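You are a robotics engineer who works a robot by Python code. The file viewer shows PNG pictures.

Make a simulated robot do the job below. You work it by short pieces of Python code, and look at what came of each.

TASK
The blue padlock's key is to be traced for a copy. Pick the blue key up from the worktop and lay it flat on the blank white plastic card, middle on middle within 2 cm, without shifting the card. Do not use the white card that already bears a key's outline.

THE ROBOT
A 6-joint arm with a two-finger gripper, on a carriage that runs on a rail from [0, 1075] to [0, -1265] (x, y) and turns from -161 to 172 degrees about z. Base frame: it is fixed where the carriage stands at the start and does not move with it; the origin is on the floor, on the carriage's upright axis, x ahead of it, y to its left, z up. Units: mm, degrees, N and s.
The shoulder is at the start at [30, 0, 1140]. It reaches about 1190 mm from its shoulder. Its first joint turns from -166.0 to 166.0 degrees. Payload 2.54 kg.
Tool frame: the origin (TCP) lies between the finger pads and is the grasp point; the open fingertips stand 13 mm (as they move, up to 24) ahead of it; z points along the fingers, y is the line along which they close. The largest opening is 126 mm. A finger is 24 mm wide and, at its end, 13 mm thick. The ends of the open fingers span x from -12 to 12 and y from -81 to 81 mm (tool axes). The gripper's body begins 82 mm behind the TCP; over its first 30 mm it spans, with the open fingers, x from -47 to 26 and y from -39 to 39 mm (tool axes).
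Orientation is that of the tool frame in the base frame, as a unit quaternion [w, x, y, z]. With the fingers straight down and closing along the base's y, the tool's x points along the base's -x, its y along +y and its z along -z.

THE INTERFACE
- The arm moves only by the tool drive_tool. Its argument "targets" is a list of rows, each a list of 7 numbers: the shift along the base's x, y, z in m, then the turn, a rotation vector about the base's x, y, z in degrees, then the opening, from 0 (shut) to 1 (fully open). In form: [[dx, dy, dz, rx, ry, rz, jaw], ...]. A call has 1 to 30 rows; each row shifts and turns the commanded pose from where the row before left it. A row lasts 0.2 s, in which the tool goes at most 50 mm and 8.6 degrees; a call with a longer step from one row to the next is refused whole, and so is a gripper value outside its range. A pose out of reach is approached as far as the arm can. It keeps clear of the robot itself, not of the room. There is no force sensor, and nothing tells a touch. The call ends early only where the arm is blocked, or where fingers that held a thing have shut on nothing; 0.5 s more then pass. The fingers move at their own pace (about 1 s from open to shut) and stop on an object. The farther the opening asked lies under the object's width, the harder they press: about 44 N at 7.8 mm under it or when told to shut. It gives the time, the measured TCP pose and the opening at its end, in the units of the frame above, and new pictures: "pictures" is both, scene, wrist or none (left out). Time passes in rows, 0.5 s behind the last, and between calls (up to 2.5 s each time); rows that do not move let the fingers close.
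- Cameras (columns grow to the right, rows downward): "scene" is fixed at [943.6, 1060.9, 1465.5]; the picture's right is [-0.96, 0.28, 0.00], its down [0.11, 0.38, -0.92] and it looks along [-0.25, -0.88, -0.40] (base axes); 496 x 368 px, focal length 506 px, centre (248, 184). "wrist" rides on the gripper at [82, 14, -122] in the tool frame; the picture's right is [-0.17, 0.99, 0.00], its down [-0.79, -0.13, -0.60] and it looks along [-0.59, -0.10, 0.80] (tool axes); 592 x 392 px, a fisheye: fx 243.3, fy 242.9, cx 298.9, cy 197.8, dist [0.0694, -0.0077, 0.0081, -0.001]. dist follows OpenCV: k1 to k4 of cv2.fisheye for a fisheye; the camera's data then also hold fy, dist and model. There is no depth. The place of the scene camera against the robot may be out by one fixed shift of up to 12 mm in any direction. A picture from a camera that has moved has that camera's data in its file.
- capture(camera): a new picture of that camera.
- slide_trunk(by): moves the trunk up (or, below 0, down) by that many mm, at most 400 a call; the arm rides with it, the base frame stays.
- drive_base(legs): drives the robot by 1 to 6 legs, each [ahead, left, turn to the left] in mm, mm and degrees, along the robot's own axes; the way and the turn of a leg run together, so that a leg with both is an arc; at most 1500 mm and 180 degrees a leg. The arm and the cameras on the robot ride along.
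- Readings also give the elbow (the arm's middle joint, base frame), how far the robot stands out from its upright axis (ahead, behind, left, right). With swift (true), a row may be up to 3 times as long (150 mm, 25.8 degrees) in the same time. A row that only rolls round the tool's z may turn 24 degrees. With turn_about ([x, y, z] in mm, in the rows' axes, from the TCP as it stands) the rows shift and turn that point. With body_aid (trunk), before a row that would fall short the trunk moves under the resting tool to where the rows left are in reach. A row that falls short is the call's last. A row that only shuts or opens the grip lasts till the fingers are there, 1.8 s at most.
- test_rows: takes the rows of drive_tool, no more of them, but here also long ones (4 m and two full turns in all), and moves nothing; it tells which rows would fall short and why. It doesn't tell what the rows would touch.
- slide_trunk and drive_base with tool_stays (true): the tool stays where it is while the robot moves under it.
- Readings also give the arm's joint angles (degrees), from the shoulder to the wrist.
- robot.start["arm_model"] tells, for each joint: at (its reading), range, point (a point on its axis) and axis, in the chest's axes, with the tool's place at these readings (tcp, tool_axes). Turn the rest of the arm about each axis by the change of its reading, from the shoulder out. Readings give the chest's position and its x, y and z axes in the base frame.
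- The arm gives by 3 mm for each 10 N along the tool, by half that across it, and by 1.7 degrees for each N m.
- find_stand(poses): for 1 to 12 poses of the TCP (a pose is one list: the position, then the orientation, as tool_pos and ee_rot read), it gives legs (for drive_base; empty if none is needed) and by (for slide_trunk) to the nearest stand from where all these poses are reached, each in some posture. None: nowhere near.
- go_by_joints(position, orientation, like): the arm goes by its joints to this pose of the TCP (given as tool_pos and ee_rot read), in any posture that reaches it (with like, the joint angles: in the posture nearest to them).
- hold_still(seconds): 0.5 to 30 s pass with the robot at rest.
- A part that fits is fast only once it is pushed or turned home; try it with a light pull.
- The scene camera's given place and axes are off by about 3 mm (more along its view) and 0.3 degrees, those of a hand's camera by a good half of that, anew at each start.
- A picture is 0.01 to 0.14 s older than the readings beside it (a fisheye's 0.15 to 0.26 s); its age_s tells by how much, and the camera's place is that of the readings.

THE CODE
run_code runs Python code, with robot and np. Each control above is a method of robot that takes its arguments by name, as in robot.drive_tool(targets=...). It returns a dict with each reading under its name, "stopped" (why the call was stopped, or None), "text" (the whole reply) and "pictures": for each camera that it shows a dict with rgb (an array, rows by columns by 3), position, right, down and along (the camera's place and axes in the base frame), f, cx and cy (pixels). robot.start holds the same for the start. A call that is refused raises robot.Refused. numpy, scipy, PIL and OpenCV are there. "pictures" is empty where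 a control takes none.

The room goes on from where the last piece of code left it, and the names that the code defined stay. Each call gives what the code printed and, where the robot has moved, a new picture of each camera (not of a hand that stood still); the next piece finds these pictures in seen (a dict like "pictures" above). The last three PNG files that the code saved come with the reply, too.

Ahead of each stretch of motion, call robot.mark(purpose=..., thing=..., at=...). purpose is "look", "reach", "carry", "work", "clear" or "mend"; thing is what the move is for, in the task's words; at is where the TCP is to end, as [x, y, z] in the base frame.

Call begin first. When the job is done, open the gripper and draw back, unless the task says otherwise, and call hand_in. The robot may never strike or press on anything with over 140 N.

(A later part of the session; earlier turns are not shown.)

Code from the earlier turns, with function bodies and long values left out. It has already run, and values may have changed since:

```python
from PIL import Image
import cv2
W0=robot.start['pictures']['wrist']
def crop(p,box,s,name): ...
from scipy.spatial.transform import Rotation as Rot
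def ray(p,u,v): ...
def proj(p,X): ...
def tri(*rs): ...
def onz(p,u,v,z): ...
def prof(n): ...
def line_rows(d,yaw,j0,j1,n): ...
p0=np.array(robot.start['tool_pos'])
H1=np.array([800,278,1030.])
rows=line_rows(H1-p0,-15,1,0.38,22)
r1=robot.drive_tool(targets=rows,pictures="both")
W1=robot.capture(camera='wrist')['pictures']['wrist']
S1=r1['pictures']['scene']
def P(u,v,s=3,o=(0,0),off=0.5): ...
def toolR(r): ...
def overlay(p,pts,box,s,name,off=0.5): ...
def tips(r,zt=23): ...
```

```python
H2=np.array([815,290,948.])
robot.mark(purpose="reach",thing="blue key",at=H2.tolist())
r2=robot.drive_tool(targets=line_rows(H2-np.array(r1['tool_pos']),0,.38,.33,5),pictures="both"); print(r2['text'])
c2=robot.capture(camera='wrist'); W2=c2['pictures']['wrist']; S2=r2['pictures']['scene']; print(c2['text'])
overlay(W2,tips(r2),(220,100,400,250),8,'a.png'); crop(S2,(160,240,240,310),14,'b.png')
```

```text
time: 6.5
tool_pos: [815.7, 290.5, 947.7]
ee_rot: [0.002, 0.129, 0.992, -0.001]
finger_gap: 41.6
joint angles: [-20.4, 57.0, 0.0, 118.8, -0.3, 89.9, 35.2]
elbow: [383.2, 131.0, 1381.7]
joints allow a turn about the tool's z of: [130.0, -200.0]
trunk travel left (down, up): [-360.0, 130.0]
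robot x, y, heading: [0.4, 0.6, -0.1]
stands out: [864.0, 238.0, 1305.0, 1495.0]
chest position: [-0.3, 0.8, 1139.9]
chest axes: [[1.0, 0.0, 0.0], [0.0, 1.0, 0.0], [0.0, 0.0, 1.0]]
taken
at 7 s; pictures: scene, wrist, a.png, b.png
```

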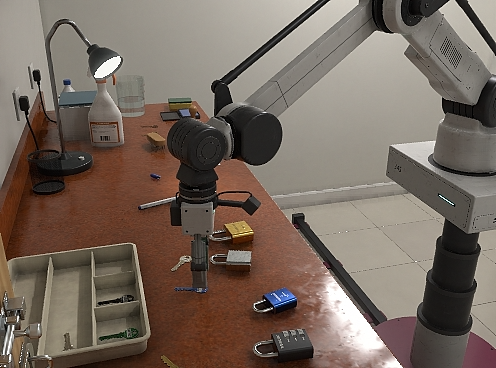

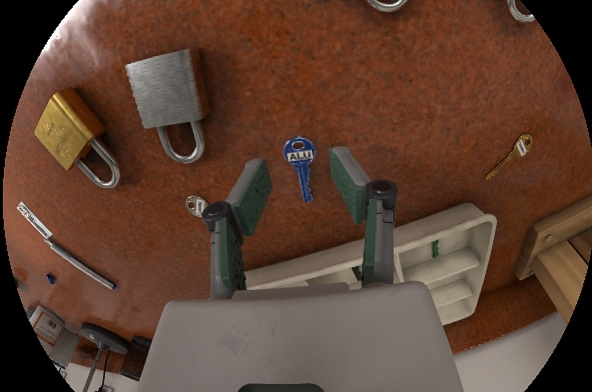

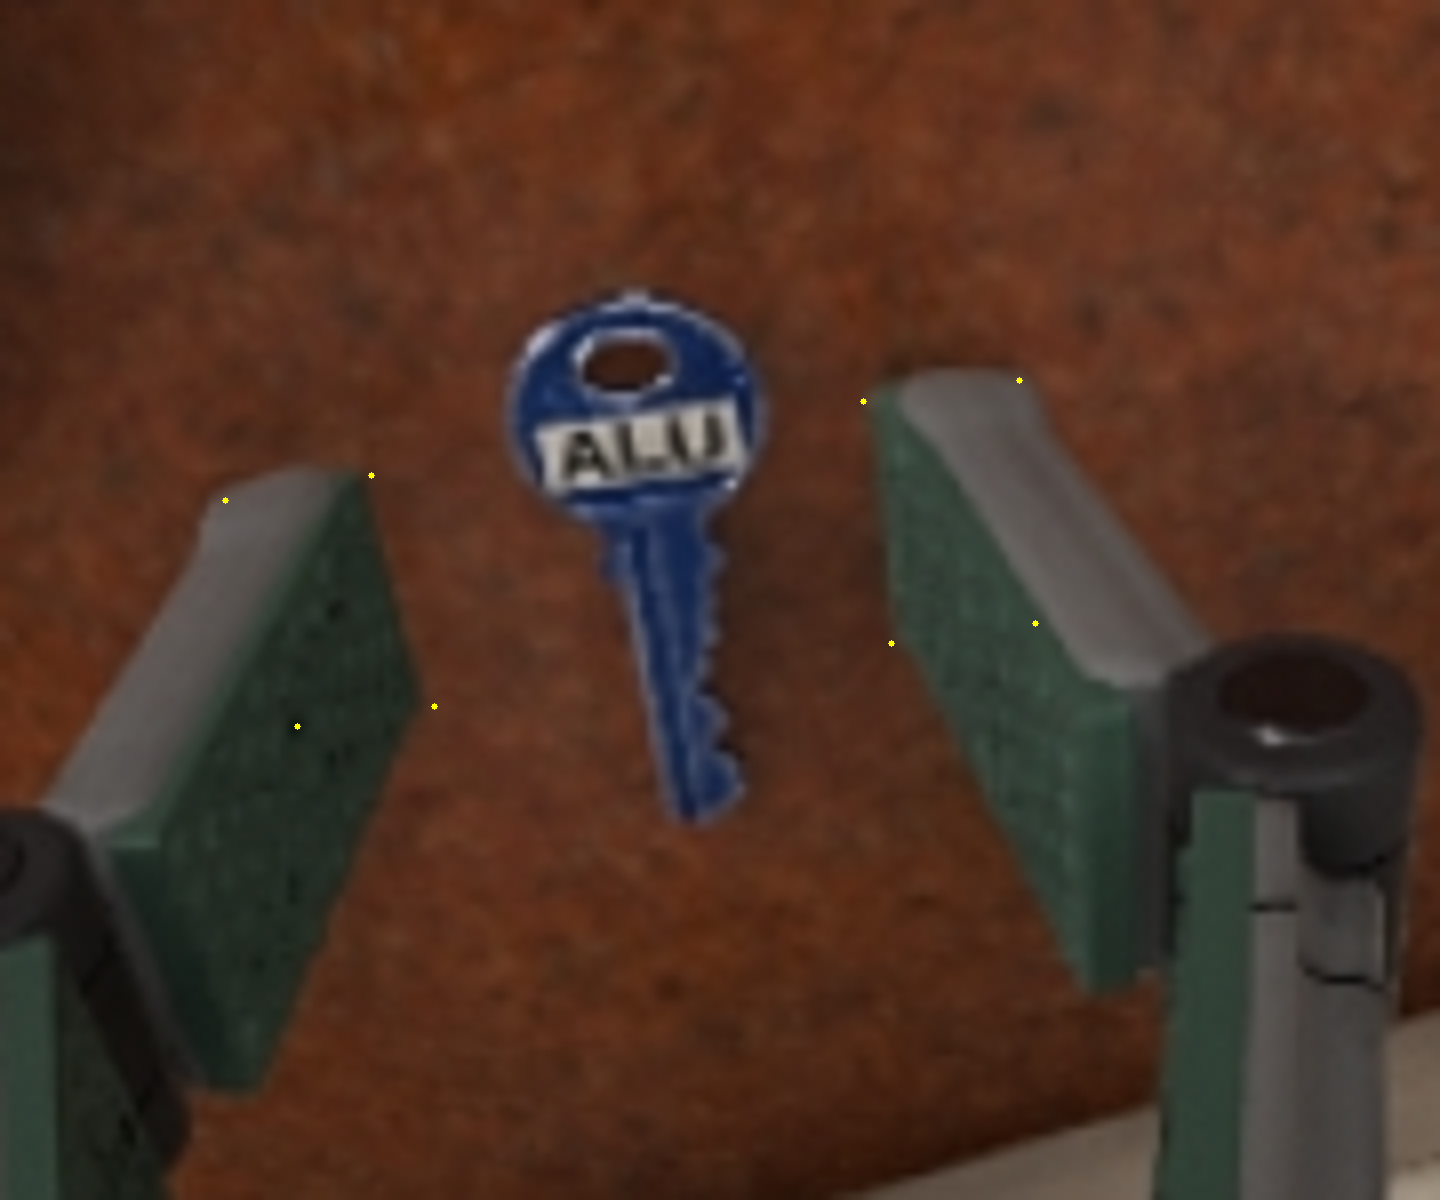

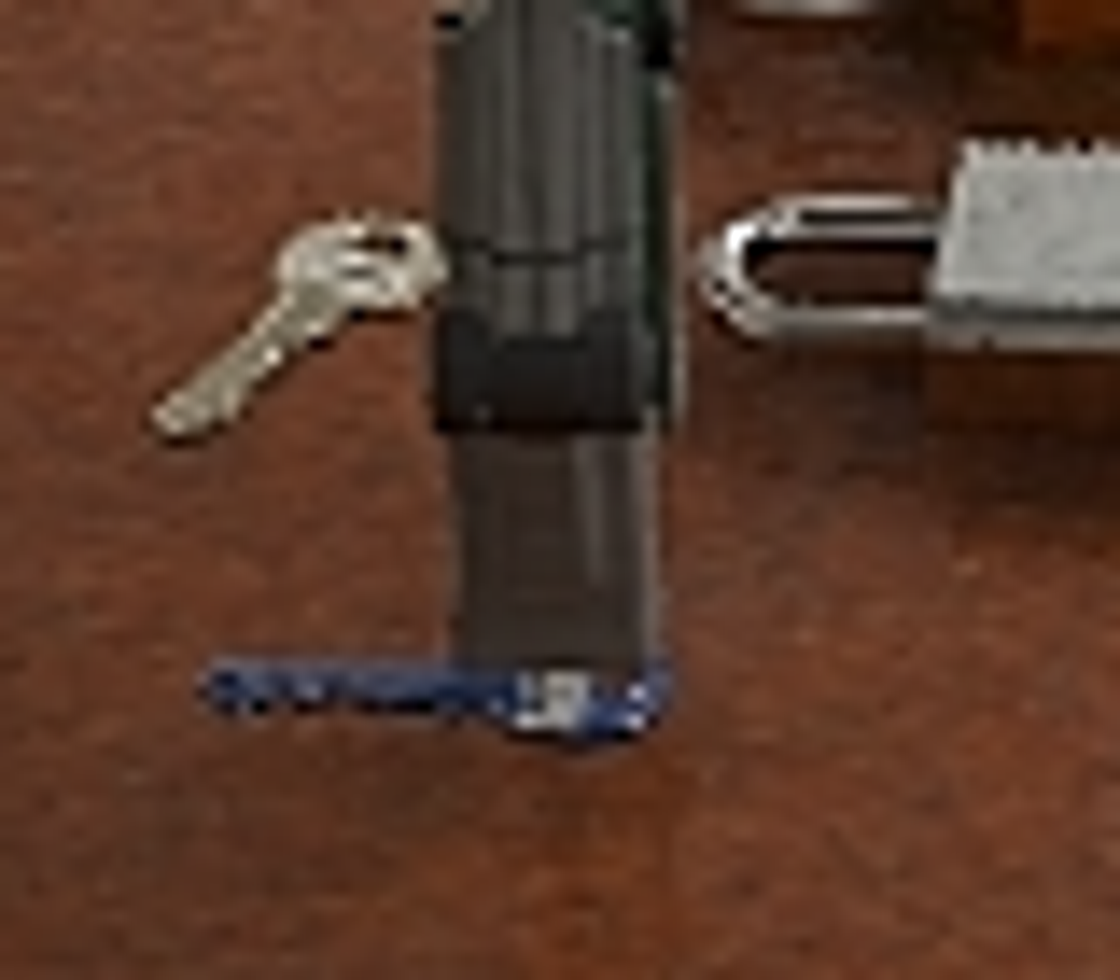

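```python
from scipy import ndimage as ndi, optimize as opt
def projv(p,X):
    d=X-p['position']; c=np.stack([d@p['right'],d@p['down'],d@p['along']],-1)
    if p.get('model')=='fisheye':
        r=np.hypot(c[...,0],c[...,1])+1e-9; t=np.arctan2(r,c[...,2]);k=p['dist']
        td=t*(1+k[0]*t**2+k[1]*t**4+k[2]*t**6+k[3]*t**8)
        return p['cx']+p['f']*td*c[...,0]/r,p['cy']+p['fy']*td*c[...,1]/r
    return p['cx']+p['f']*c[...,0]/c[...,2],p['cy']+p['f']*c[...,1]/c[...,2]
def ortho(p,x0,x1,y0,y1,z,res,off=0):
    xs=np.arange(x0,x1,res); ys=np.arange(y0,y1,res)
    X,Y=np.meshgrid(xs,ys,indexing='ij')
    u,v=projv(p,np.stack([X,Y,np.full_like(X,z,dtype=float)],-1).astype(float))
    return cv2.remap(np.asarray(p['rgb']).astype(np.float32),(u-off).astype(np.float32),(v-off).astype(np.float32),cv2.INTER_CUBIC)
def bp(a):
    g=a[...,0]+a[...,1]*.5; return ndi.gaussian_filter(g,1.2)-ndi.gaussian_filter(g,8)
for box in [(740,795,260,330),(770,830,340,400),(760,810,400,440),(780,810,190,250),(800,830,80,150),(802,828,277,303)]:
    zs=np.arange(890,912,.25); sc=[]
    for z in zs:
        a=bp(ortho(W1,*box,z,.5)); b=bp(ortho(W2,*box,z,.5)); sc.append(np.corrcoef(a.ravel(),b.ravel())[0,1])
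    print(box,zs[np.argmax(sc)],round(max(sc),2))
a=np.hstack([ortho(W,790,880,255,315,901,.1) for W in (W1,W2)]).clip(0,255).astype(np.uint8).copy()
for k in range(0,1200,100): cv2.line(a,(k,0),(k,900),(255,255,0),1)
for k in range(0,900,100): cv2.line(a,(0,k),(1200,k),(255,255,0),1)
Image.fromarray(a).save('a.png')
# finger corners in the tool frame
for nm,(u,v),x in [('Lnear',(362,470),12),('Lfar',(424,697),-12),('Rnear',(872,390),12),('Rfar',(893,622),-12)]:
    o,d=ray(W2,*P(u,v,8,(220,100))); R=toolR(r2); o=R.T@(o-r2['tool_pos']); d=R.T@d
    print(nm,o+d*(x-o[0])/d[0], o+d*(23.5-o[2])/d[2])
```

```text
(740, 795, 260, 330) 896.25 0.97
(770, 830, 340, 400) 894.75 0.98
(760, 810, 400, 440) 894.5 0.98
(780, 810, 190, 250) 901.75 0.67
(800, 830, 80, 150) 895.75 0.94
(802, 828, 277, 303) 897.5 0.9
Lnear [ 12.  -21.8  24.4] [ 12.5 -21.6  23.5]
Lfar [-12.  -22.   24.9] [-11.1 -21.6  23.5]
Rnear [12.  21.7 24.9] [12.7 21.6 23.5]
Rfar [-12.   21.3  26.5] [-10.1  21.2  23.5]
at 7 s; pictures: a.png
```

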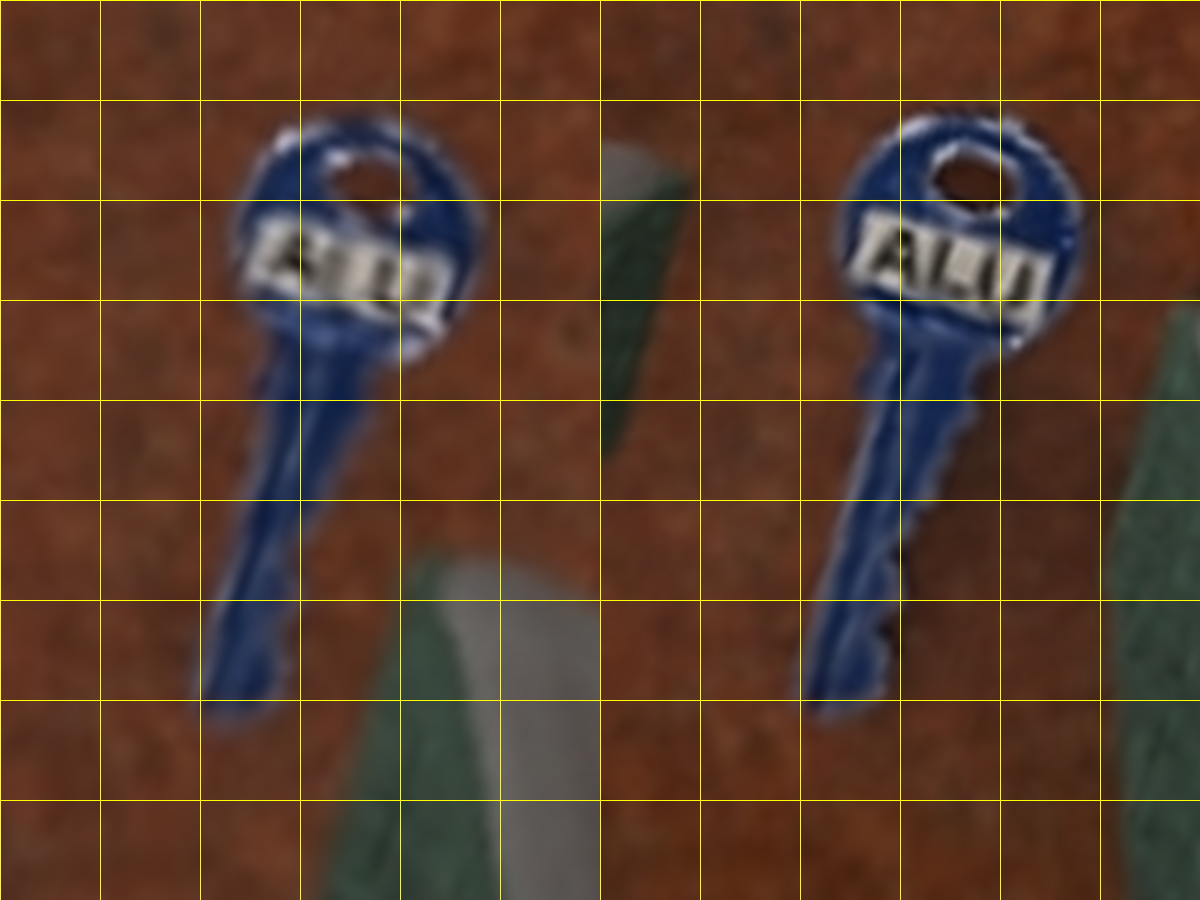

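```python
def matches(A,B,xr,yr,z,h=14,step=14,thr=.8,res=.5,m=8):
    out=[]
    for x in np.arange(*xr,step):
        for y in np.arange(*yr,step):
            a0=ortho(A,x-h,x+h,y-h,y+h,z,res,.5); b0=ortho(B,x-h-m,x+h+m,y-h-m,y+h+m,z,res,.5)
            k=int(m/res)
            ok=lambda q:np.mean((q[...,0]>1.35*q[...,1])&(q[...,0]>45))>.995
            if not(ok(a0) and ok(b0[k:-k,k:-k])): continue
            r=cv2.matchTemplate(bp(b0),bp(a0),cv2.TM_CCOEFF_NORMED); i,j=np.unravel_index(r.argmax(),r.shape)
            if r.max()<thr or min(i,j)==0 or i==r.shape[0]-1 or j==r.shape[1]-1: continue
            di=.5*(r[i-1,j]-r[i+1,j])/(r[i-1,j]-2*r[i,j]+r[i+1,j]); dj=.5*(r[i,j-1]-r[i,j+1])/(r[i,j-1]-2*r[i,j]+r[i,j+1])
            out.append((proj(A,[x,y,z]),proj(B,[x+(i+di-k)*res,y+(j+dj-k)*res,z])))
    return out
M=matches(W1,W2,(690,920),(60,540),897); print(len(M))
def pert(p,rv,t):
    R=Rot.from_rotvec(np.radians(rv)).as_matrix(); q=dict(p)
    for k in('right','down','along'): q[k]=R@p[k]
    q['position']=p['position']+t; return q
def fit(A,B,M,z0=897):
    def res(x):
        a=pert(A,x[0:3],0); b=pert(B,x[3:6],x[6:9])
        return np.r_[np.concatenate([(proj(b,onz(a,*u,x[9]))-v)/.15 for u,v in M]),x[:6]/.3,x[6:9]/.5]
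    s=opt.least_squares(res,np.r_[np.zeros(9),z0],loss='soft_l1')
    with np.printoptions(precision=2): print(s.x,np.sqrt(np.diag(np.linalg.inv(s.jac.T@s.jac))),np.std(s.fun))
    return s.x
x=fit(W1,W2,M)
for r,W in((robot.start,W0),(r1,W1),(r2,W2)):
    R=toolR(r)
    with np.printoptions(precision=3): print(R.T@(W['position']-r['tool_pos']),R.T@W['along'],R.T@W['right'])
```

```text
201
[ -0.01   0.09  -0.04   0.     0.03   0.03  -0.08   0.05  -0.01 895.71] [0.12 0.13 0.21 0.08 0.1  0.21 0.32 0.31 0.49 1.52] 0.39537251891264935
[  82.625   12.235 -123.4  ] [-0.588 -0.098  0.803] [-0.165  0.986 -0.001]
[  83.114   13.431 -122.672] [-0.589 -0.1    0.802] [-0.165  0.986  0.002]
[  83.021   14.131 -122.673] [-0.589 -0.102  0.802] [-0.167  0.986  0.002]
at 7 s; pictures: none, as the robot has not moved
```

```python
rs=dict(robot.start); rs['finger_gap']=126
overlay(W0,tips(rs,13),(150,160,230,260),12,'a.png'); overlay(W0,tips(rs,13),(385,130,465,230),12,'b.png')
a=np.hstack([ortho(W0,620,720,-420,-300,896,.125,.5)]).clip(0,255).astype(np.uint8).copy()
for k in range(0,1000,80): cv2.line(a,(k,0),(k,900),(255,255,0),1); cv2.line(a,(0,k),(1200,k),(255,255,0),1)
Image.fromarray(a).save('c.png')
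```

```text
at 7 s; pictures: a.png, b.png, c.png
```

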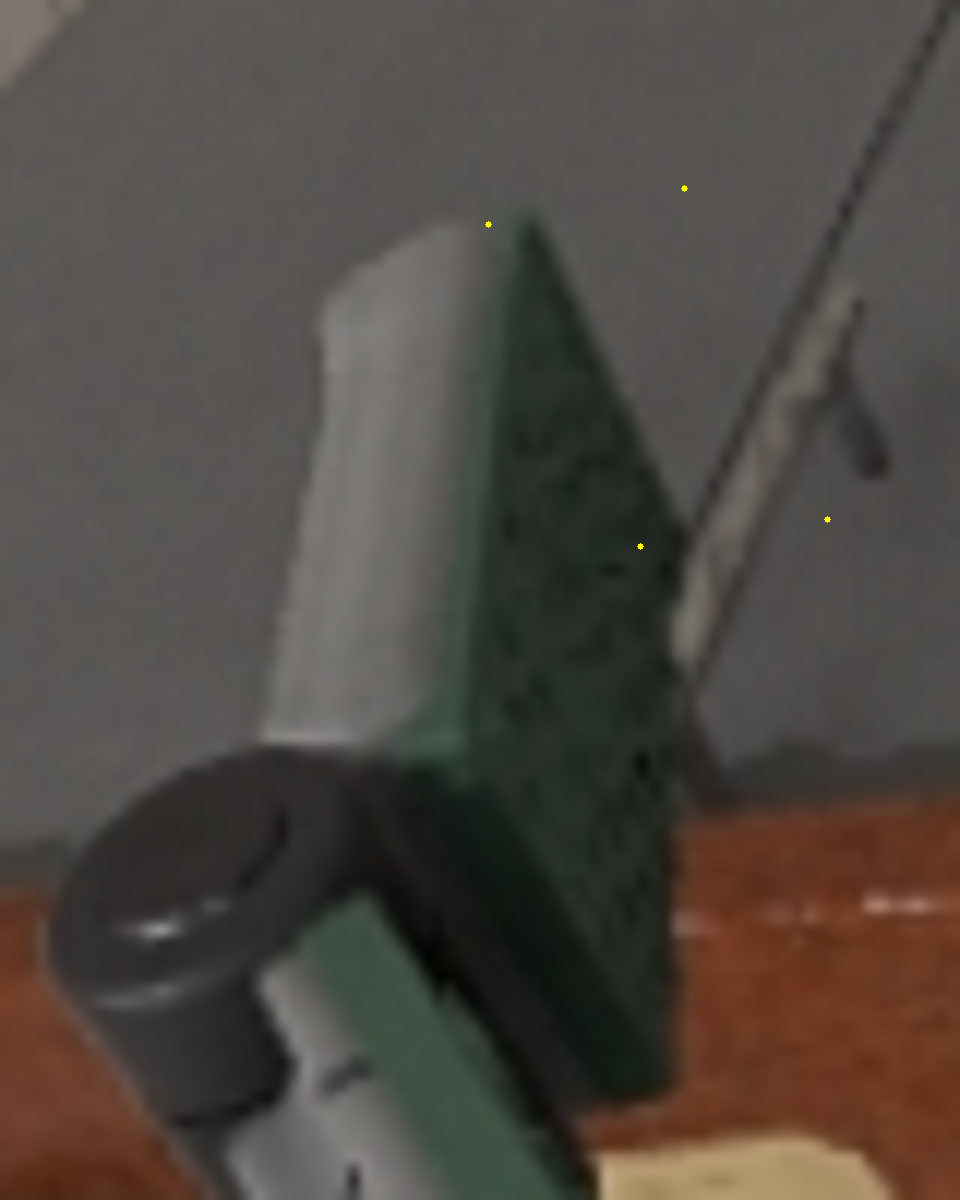

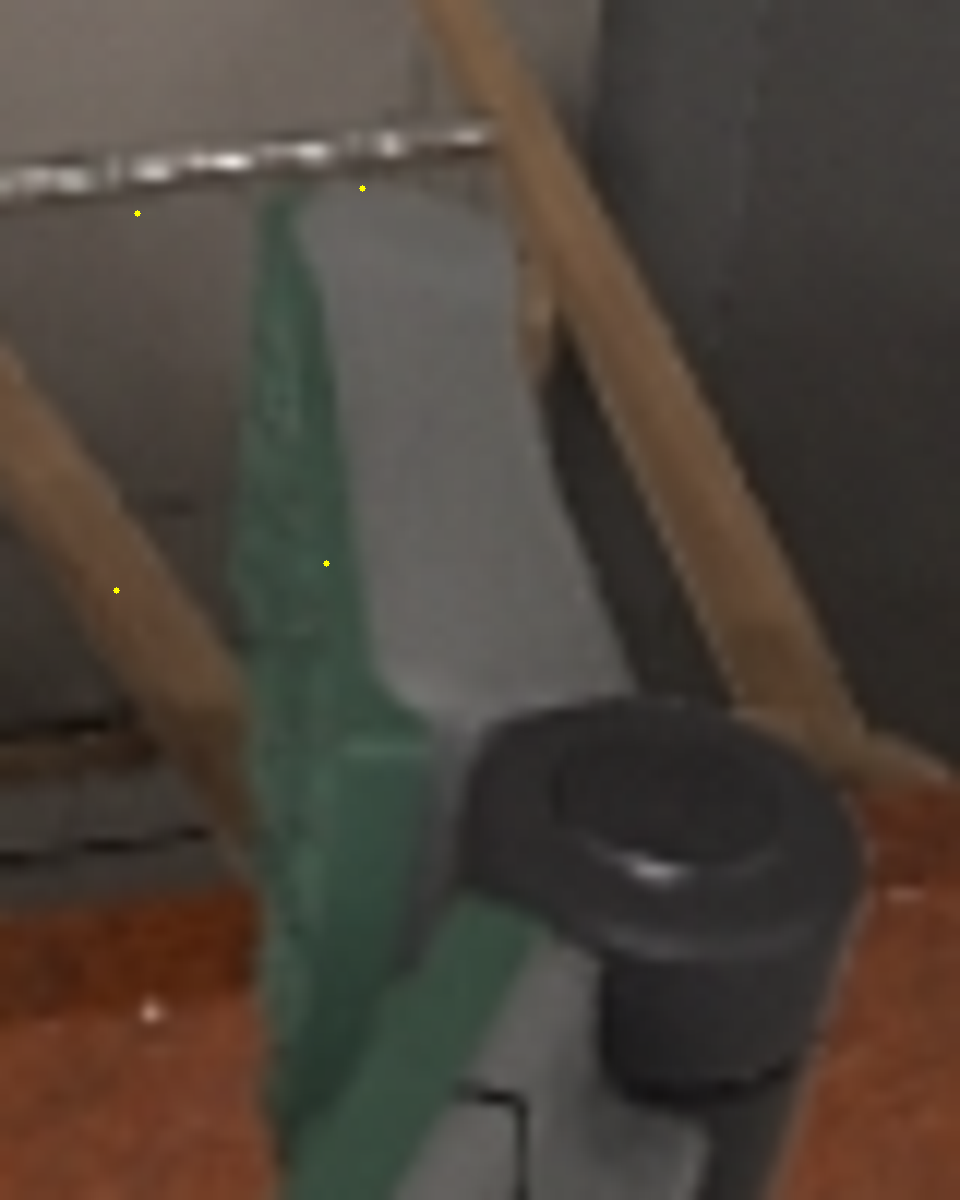

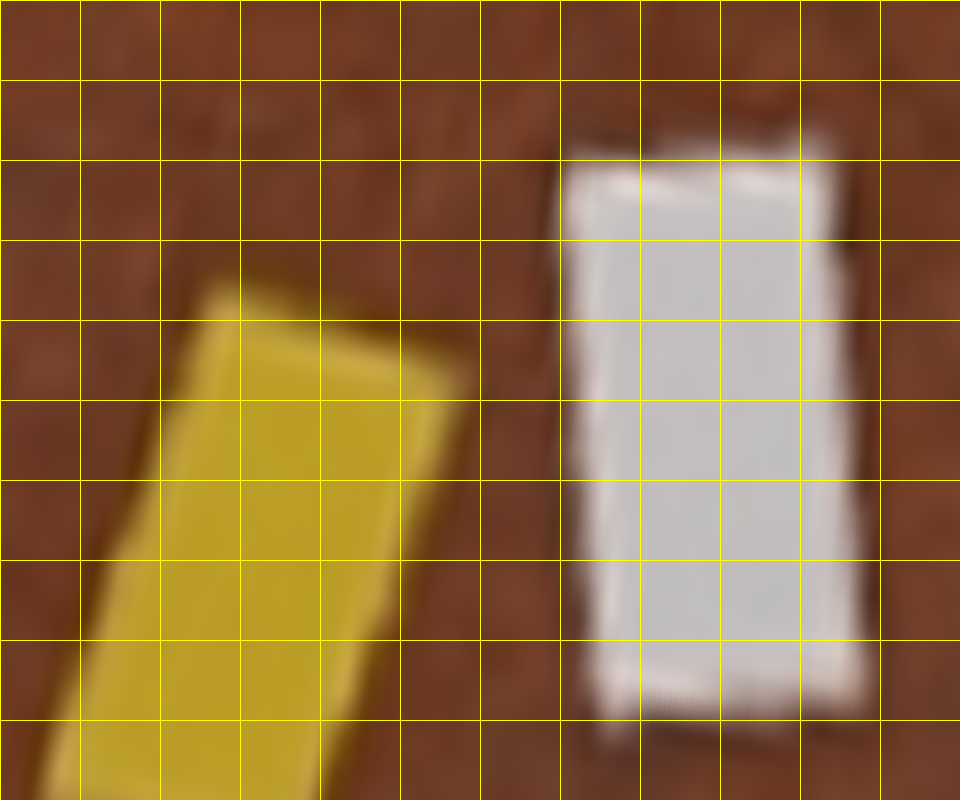

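```python
R=toolR(r2); T=np.array(r2['tool_pos'])
pts=[T+R@np.array([26,y,-82]) for y in np.linspace(-39,39,14)]+[T+R@np.array([26,y,z]) for y in(-39,39) for z in np.linspace(-82,-112,8)]
overlay(W2,pts,(120,250,480,392),5,'a.png')
for nm,(u,v),o_,x_ in [('Lnear',(535,208),(150,160),12),('Lfar',(690,535),(150,160),-12),('Lout',(320,310),(150,160),12),('Rnear',(262,198),(385,130),12),('Rfar',(228,580),(385,130),-12),('Rout',(512,235),(385,130),12)]:
    o,d=ray(W2,*P(u,v,12,o_)); o=R.T@(o-T); d=R.T@d
    print(nm,o+d*(x_-o[0])/d[0], o+d*(13-o[2])/d[2])
```

```text
Lnear [ 12.  -72.5  15.1] [ 13.1 -71.1  13. ]
Lfar [-12.  -71.8  14.4] [-11.1 -71.   13. ]
Lout [ 12.  -84.1   7.6] [  9.  -88.2  13. ]
Rnear [12.  71.5 14.2] [12.6 71.  13. ]
Rfar [-12.   71.   13.6] [-11.5  70.7  13. ]
Rout [12.  83.   7.1] [ 8.7 86.1 13. ]
at 7 s; pictures: a.png
```

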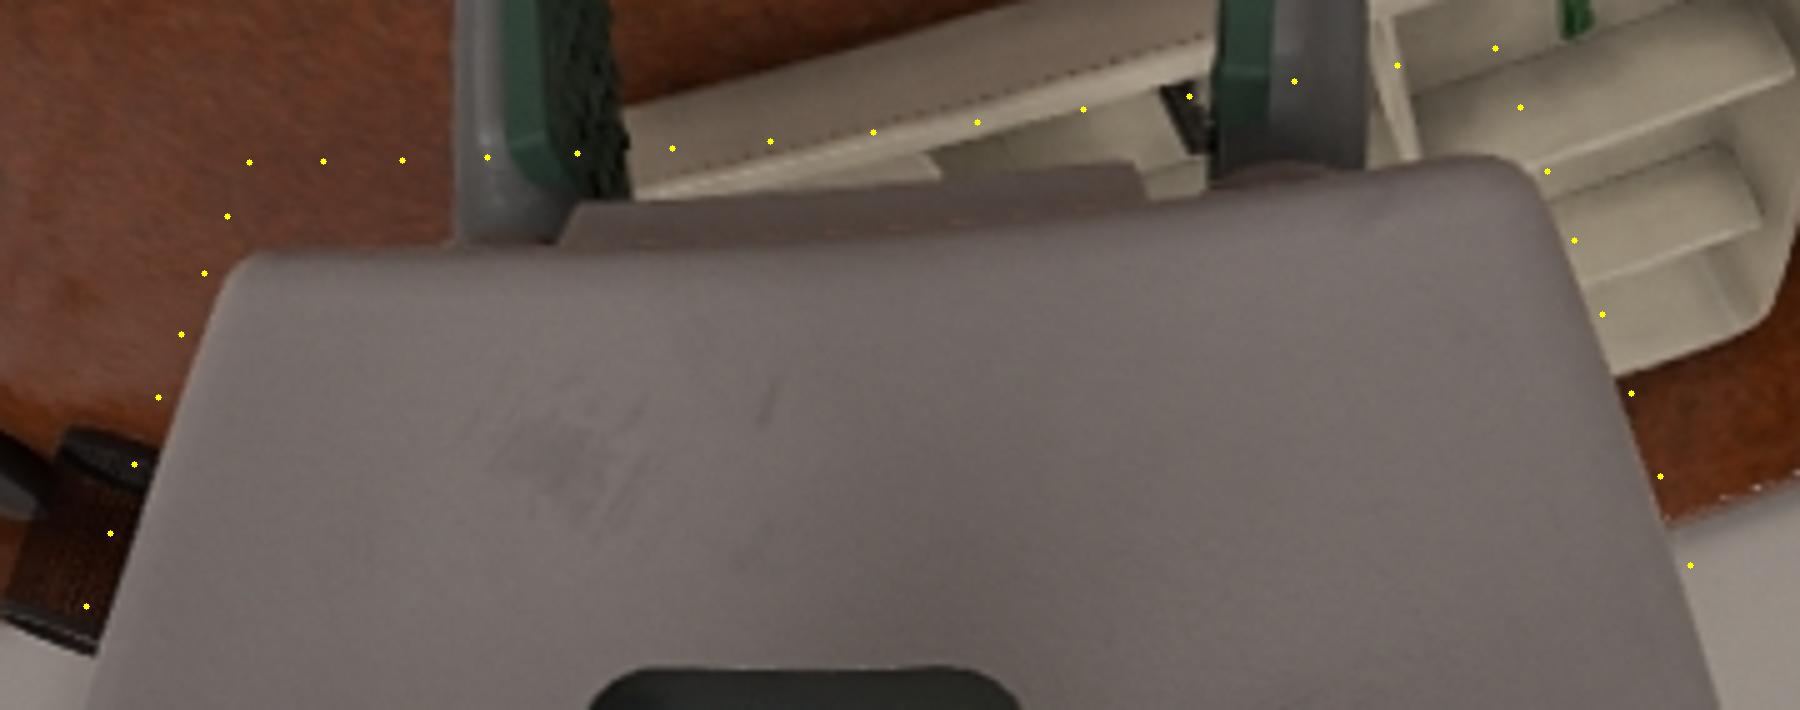

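```python
robot.mark(purpose="reach",thing="blue key",at=[816,290.4,920])
r3=robot.drive_tool(targets=[[0.0003,-0.0001,-.010,0,0,0,.33],[0,0,-.010,0,0,0,.30],[0,0,-.005,0,0,0,.30],[0,0,-.0028,0,0,0,.30]],pictures="both"); print(r3['text'])
W3=robot.capture(camera='wrist')['pictures']['wrist']; S3=r3['pictures']['scene']
print(W3['position']-W2['position'])
overlay(W3,tips(r3,24.5),(220,100,400,250),8,'a.png'); crop(S3,(160,250,240,320),14,'b.png')
M3=matches(W1,W3,(690,920),(60,540),896); print(len(M3)); fit(W1,W3,M3)
```

```text
time: 7.5
tool_pos: [814.8, 290.4, 923.4]
ee_rot: [0.003, 0.129, 0.992, 0.0]
finger_gap: 36.2
joint angles: [-20.3, 58.9, 0.0, 120.8, -0.2, 89.9, 35.2]
elbow: [384.5, 133.5, 1373.2]
joints allow a turn about the tool's z of: [130.0, -200.0]
trunk travel left (down, up): [-360.0, 130.0]
robot x, y, heading: [0.4, 0.6, -0.1]
stands out: [865.0, 238.0, 1305.0, 1495.0]
chest position: [-0.6, 0.7, 1139.9]
chest axes: [[1.0, 0.0, 0.0003], [0.0, 1.0, 0.0001], [-0.0003, -0.0001, 1.0]]
[  1.5  -0.2 -25. ]
188
[ -0.09  -0.04  -0.04  -0.08  -0.05  -0.02  -0.36   0.41  -0.   895.07] [0.13 0.13 0.21 0.08 0.08 0.21 0.38 0.39 0.5  1.19] 0.44644256809181043
at 8 s; pictures: scene, wrist, a.png, b.png
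```

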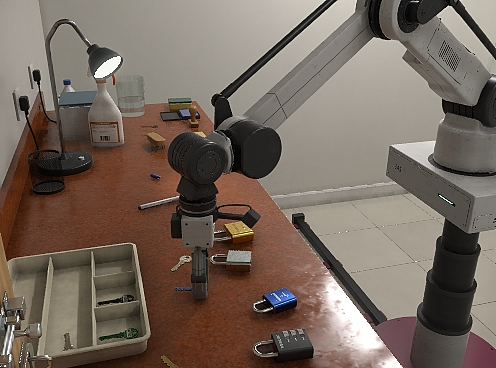

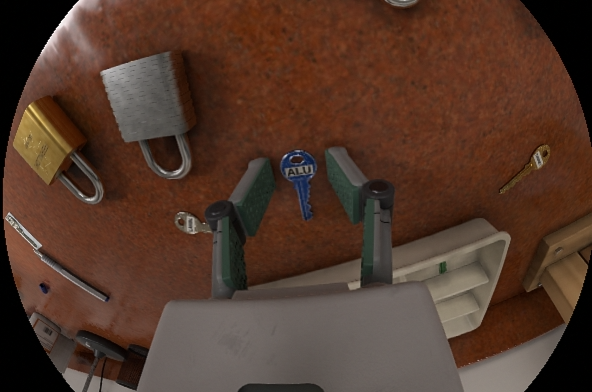

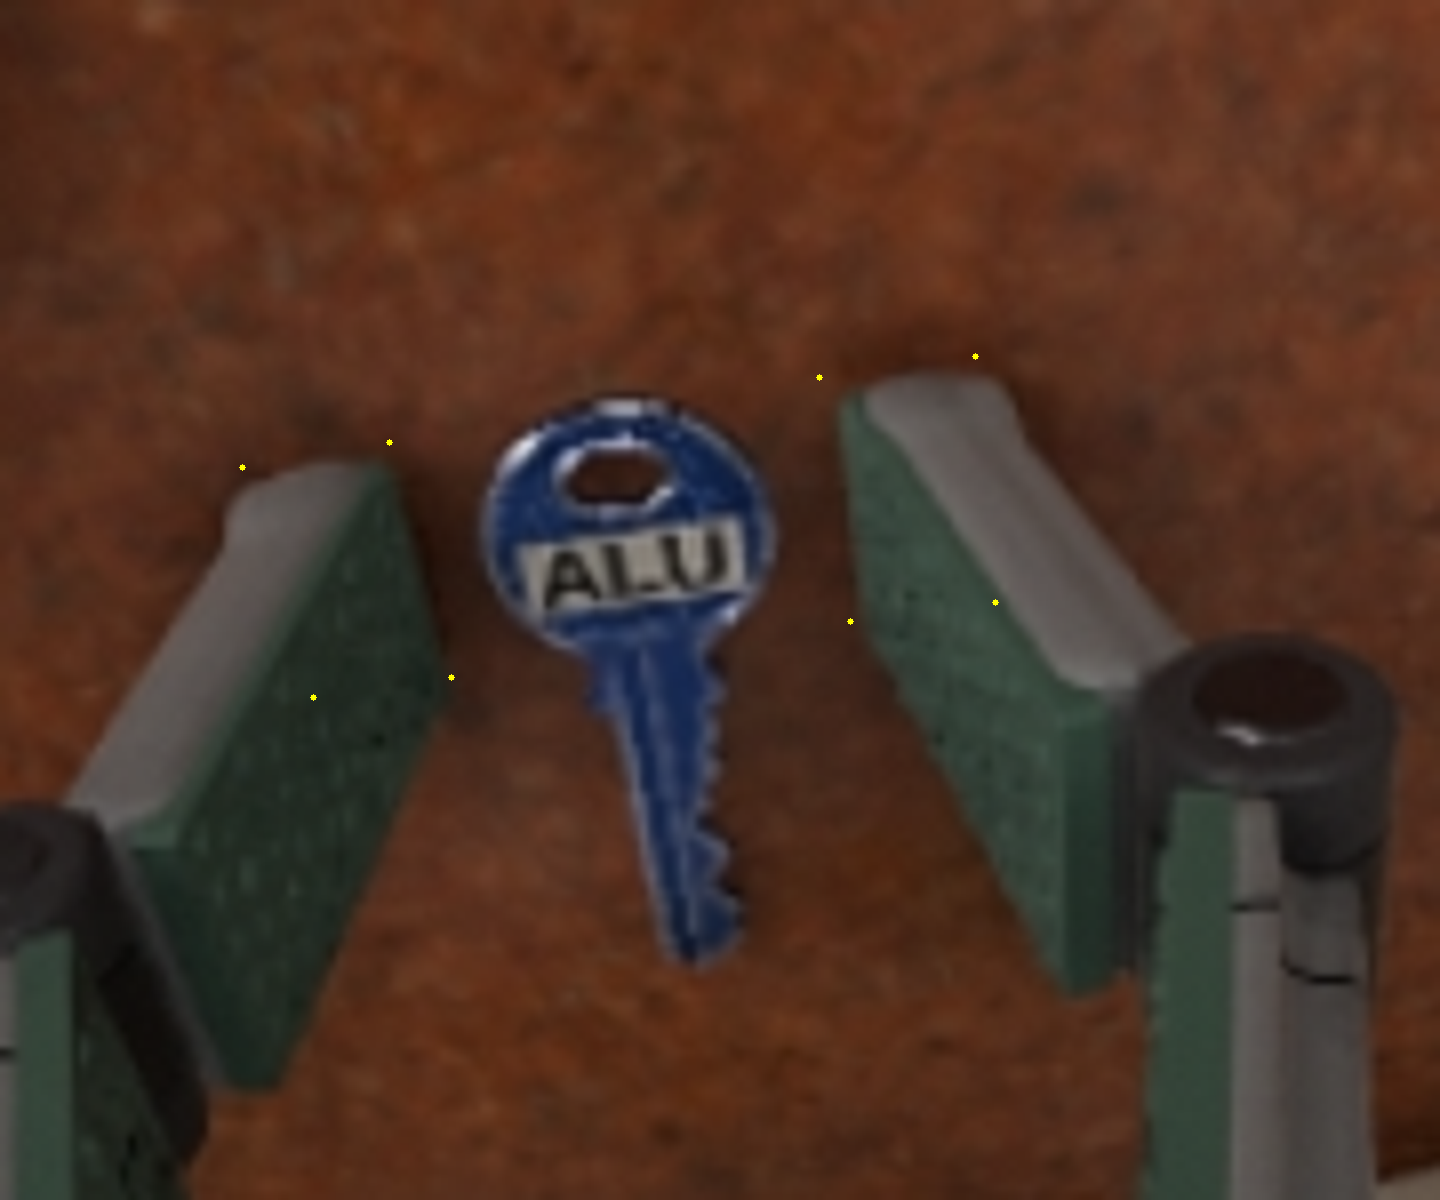

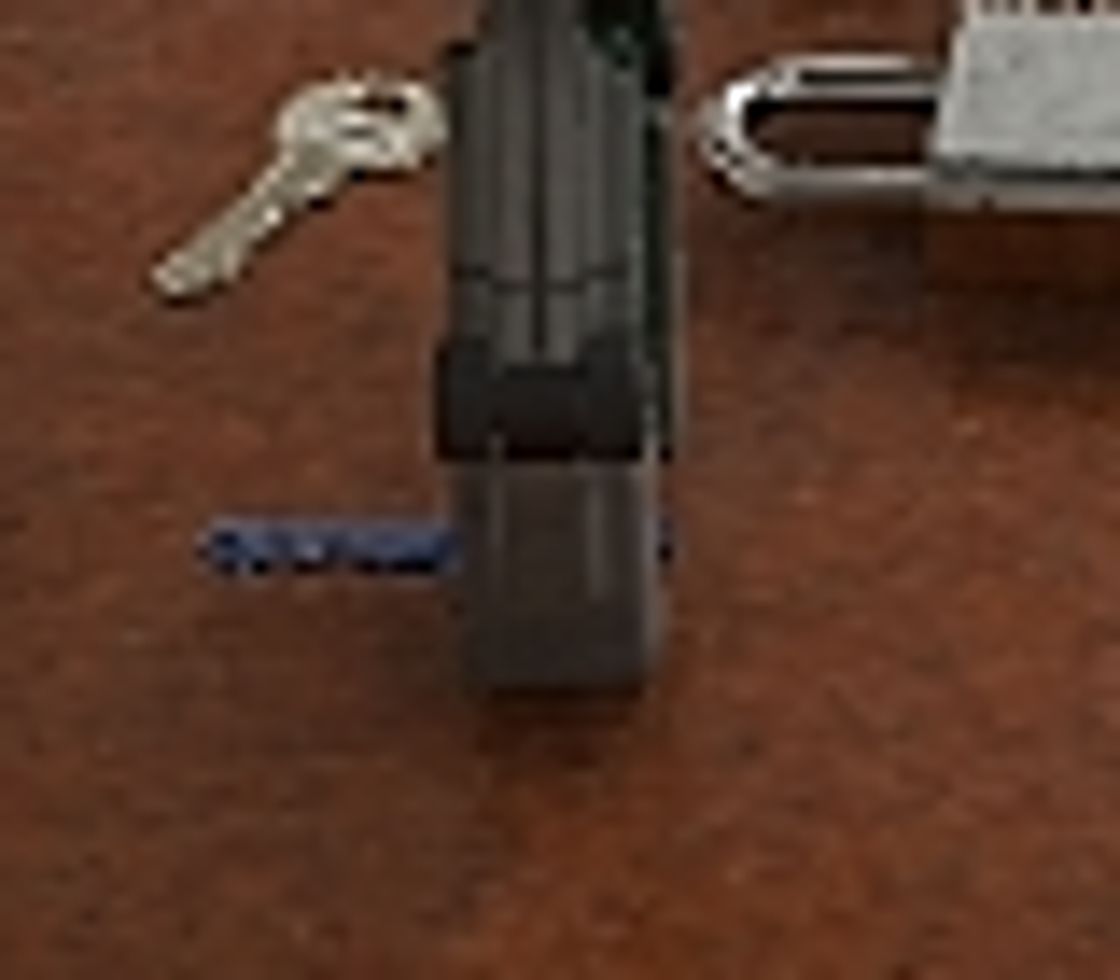

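```python
robot.mark(purpose="reach",thing="blue key",at=[815.5,290.4,922.5])
r4=robot.drive_tool(targets=[[0,0,.002,0,0,0,.26],[0,0,0,0,0,0,.14],[0,0,0,0,0,0,.14]],pictures="both"); print(r4['text'])
W4=robot.capture(camera='wrist')['pictures']['wrist']; S4=r4['pictures']['scene']
print(W4['position']-W3['position'])
crop(W4,(220,100,400,250),8,'a.png')
```

```text
time: 8.6
tool_pos: [814.9, 289.0, 924.2]
ee_rot: [0.003, 0.13, 0.992, 0.0]
finger_gap: 16.6
joint angles: [-20.3, 58.7, 0.0, 120.9, -0.2, 89.9, 35.1]
elbow: [391.4, 130.3, 1370.5]
joints allow a turn about the tool's z of: [130.0, -200.0]
trunk travel left (down, up): [-360.0, 130.0]
robot x, y, heading: [0.4, 0.6, -0.1]
stands out: [864.0, 238.0, 1305.0, 1495.0]
chest position: [-0.5, 0.7, 1139.9]
chest axes: [[1.0, 0.0, 0.0002], [0.0, 1.0, 0.0001], [-0.0002, -0.0001, 1.0]]
[-1.4 -1.2  1.6]
at 9 s; pictures: scene, wrist, a.png
```

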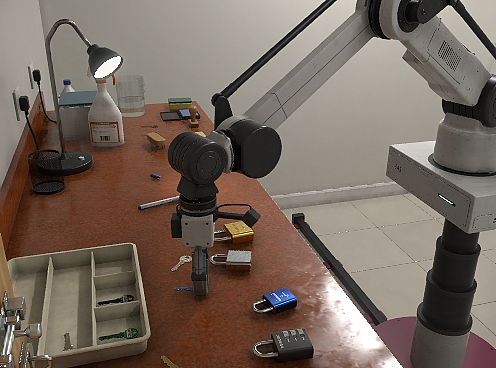

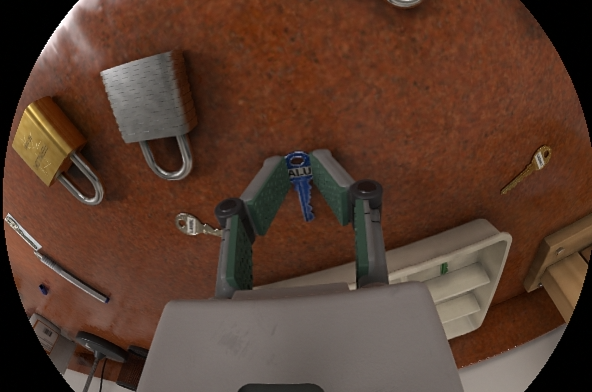

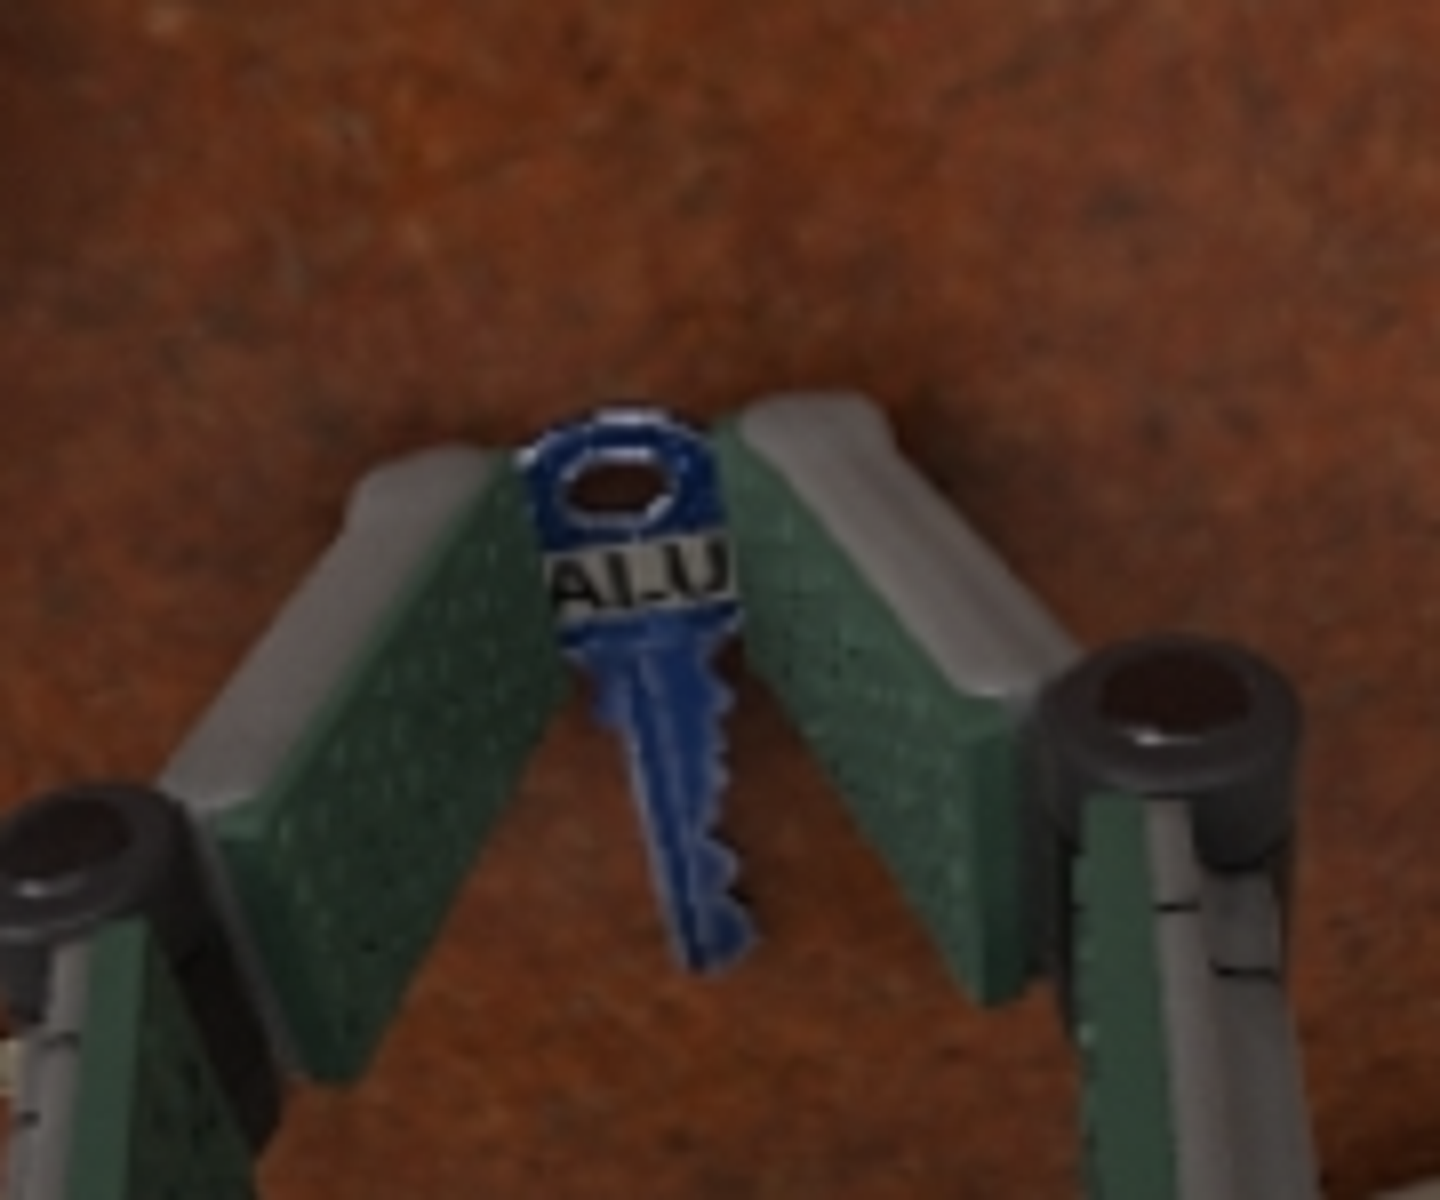

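```python
def locate(A,B,z,xr=(690,920),yr=(60,540)):
    M=matches(A,B,xr,yr,z); X=[onz(A,*u,z) for u,v in M]
    def res(x):
        b=pert(B,x[:3],x[3:]); return np.concatenate([(proj(b,p)-v)/.1 for p,(u,v) in zip(X,M)])
    s=opt.least_squares(res,np.zeros(6),loss='soft_l1')
    return pert(B,s.x[:3],s.x[3:]),s.x,np.std(s.fun)*.1
def camR(p): return np.stack([p['right'],p['down'],p['along']],1)
ZT=895.6
Rc=camR(W2).T@toolR(r2); tc=camR(W2).T@(np.array(r2['tool_pos'])-W2['position'])
def tool_from(p): return p['position']+camR(p)@tc, camR(p)@Rc
L={}
with np.printoptions(precision=2):
  for n,W in(('1',W1),('2',W2),('3',W3),('4',W4),('4a',r4['pictures']['wrist']),('4b',seen['wrist'])):
    b,x,e=locate(W2,W,ZT); L[n]=b; T,R=tool_from(b)
    print(n,x,round(e,3),'tcp',T,'tip',T+R@[0,0,24],R[:,2]*57.3)
a=np.hstack([ortho(L[n],795,875,265,315,ZT+2,.1,.5) for n in '234']).clip(0,255).astype(np.uint8).copy()
for k in range(0,1500,100): cv2.line(a,(k,0),(k,900),(255,255,0),1); cv2.line(a,(0,k),(1500,k),(255,255,0),1)
Image.fromarray(a).save('a.png')
for box in [(812,825,281,300),(830,860,278,293)]:
    zs=np.arange(890,905,.1); sc=[np.corrcoef(bp(ortho(L['1'],*box,z,.4,.5)).ravel(),bp(ortho(L['3'],*box,z,.4,.5)).ravel())[0,1] for z in zs]
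    print(box,zs[np.argmax(sc)]-ZT,max(sc))
crop(W4,(255,135,345,205),16,'b.png'); crop(S4,(165,265,225,310),20,'c.png')
```

```text
1 [-0.    0.03 -0.07 -0.12 -0.11 -0.01] 0.052 tcp [ 799.57  276.17 1029.69] tip [ 799.66  276.12 1005.68] [  0.21  -0.13 -57.3 ]
2 [ 0.   -0.    0.   -0.03 -0.01 -0.  ] 0.036 tcp [815.67 290.49 947.71] tip [815.76 290.43 923.71] [  0.21  -0.14 -57.3 ]
3 [-0.04  0.01 -0.04 -0.69  0.56  0.26] 0.056 tcp [816.55 290.85 922.99] tip [816.65 290.79 898.99] [  0.23  -0.14 -57.3 ]
4 [-0.06  0.04 -0.15  0.23  0.39 -2.47] 0.068 tcp [816.03 289.74 921.76] tip [816.13 289.73 897.76] [  0.22  -0.01 -57.3 ]
4a [-0.05  0.05 -0.15  0.25  0.38 -2.45] 0.067 tcp [816.04 289.73 921.77] tip [816.13 289.73 897.77] [  0.21  -0.01 -57.3 ]
4b [-0.06  0.05 -0.15  0.25  0.38 -2.44] 0.07 tcp [816.03 289.73 921.77] tip [816.12 289.73 897.77] [  0.21  -0.01 -57.3 ]
(812, 825, 281, 300) 2.3000000000017735 0.8735478500267402
(830, 860, 278, 293) 2.100000000001728 0.70276573455166
at 9 s; pictures: a.png, b.png, c.png
```

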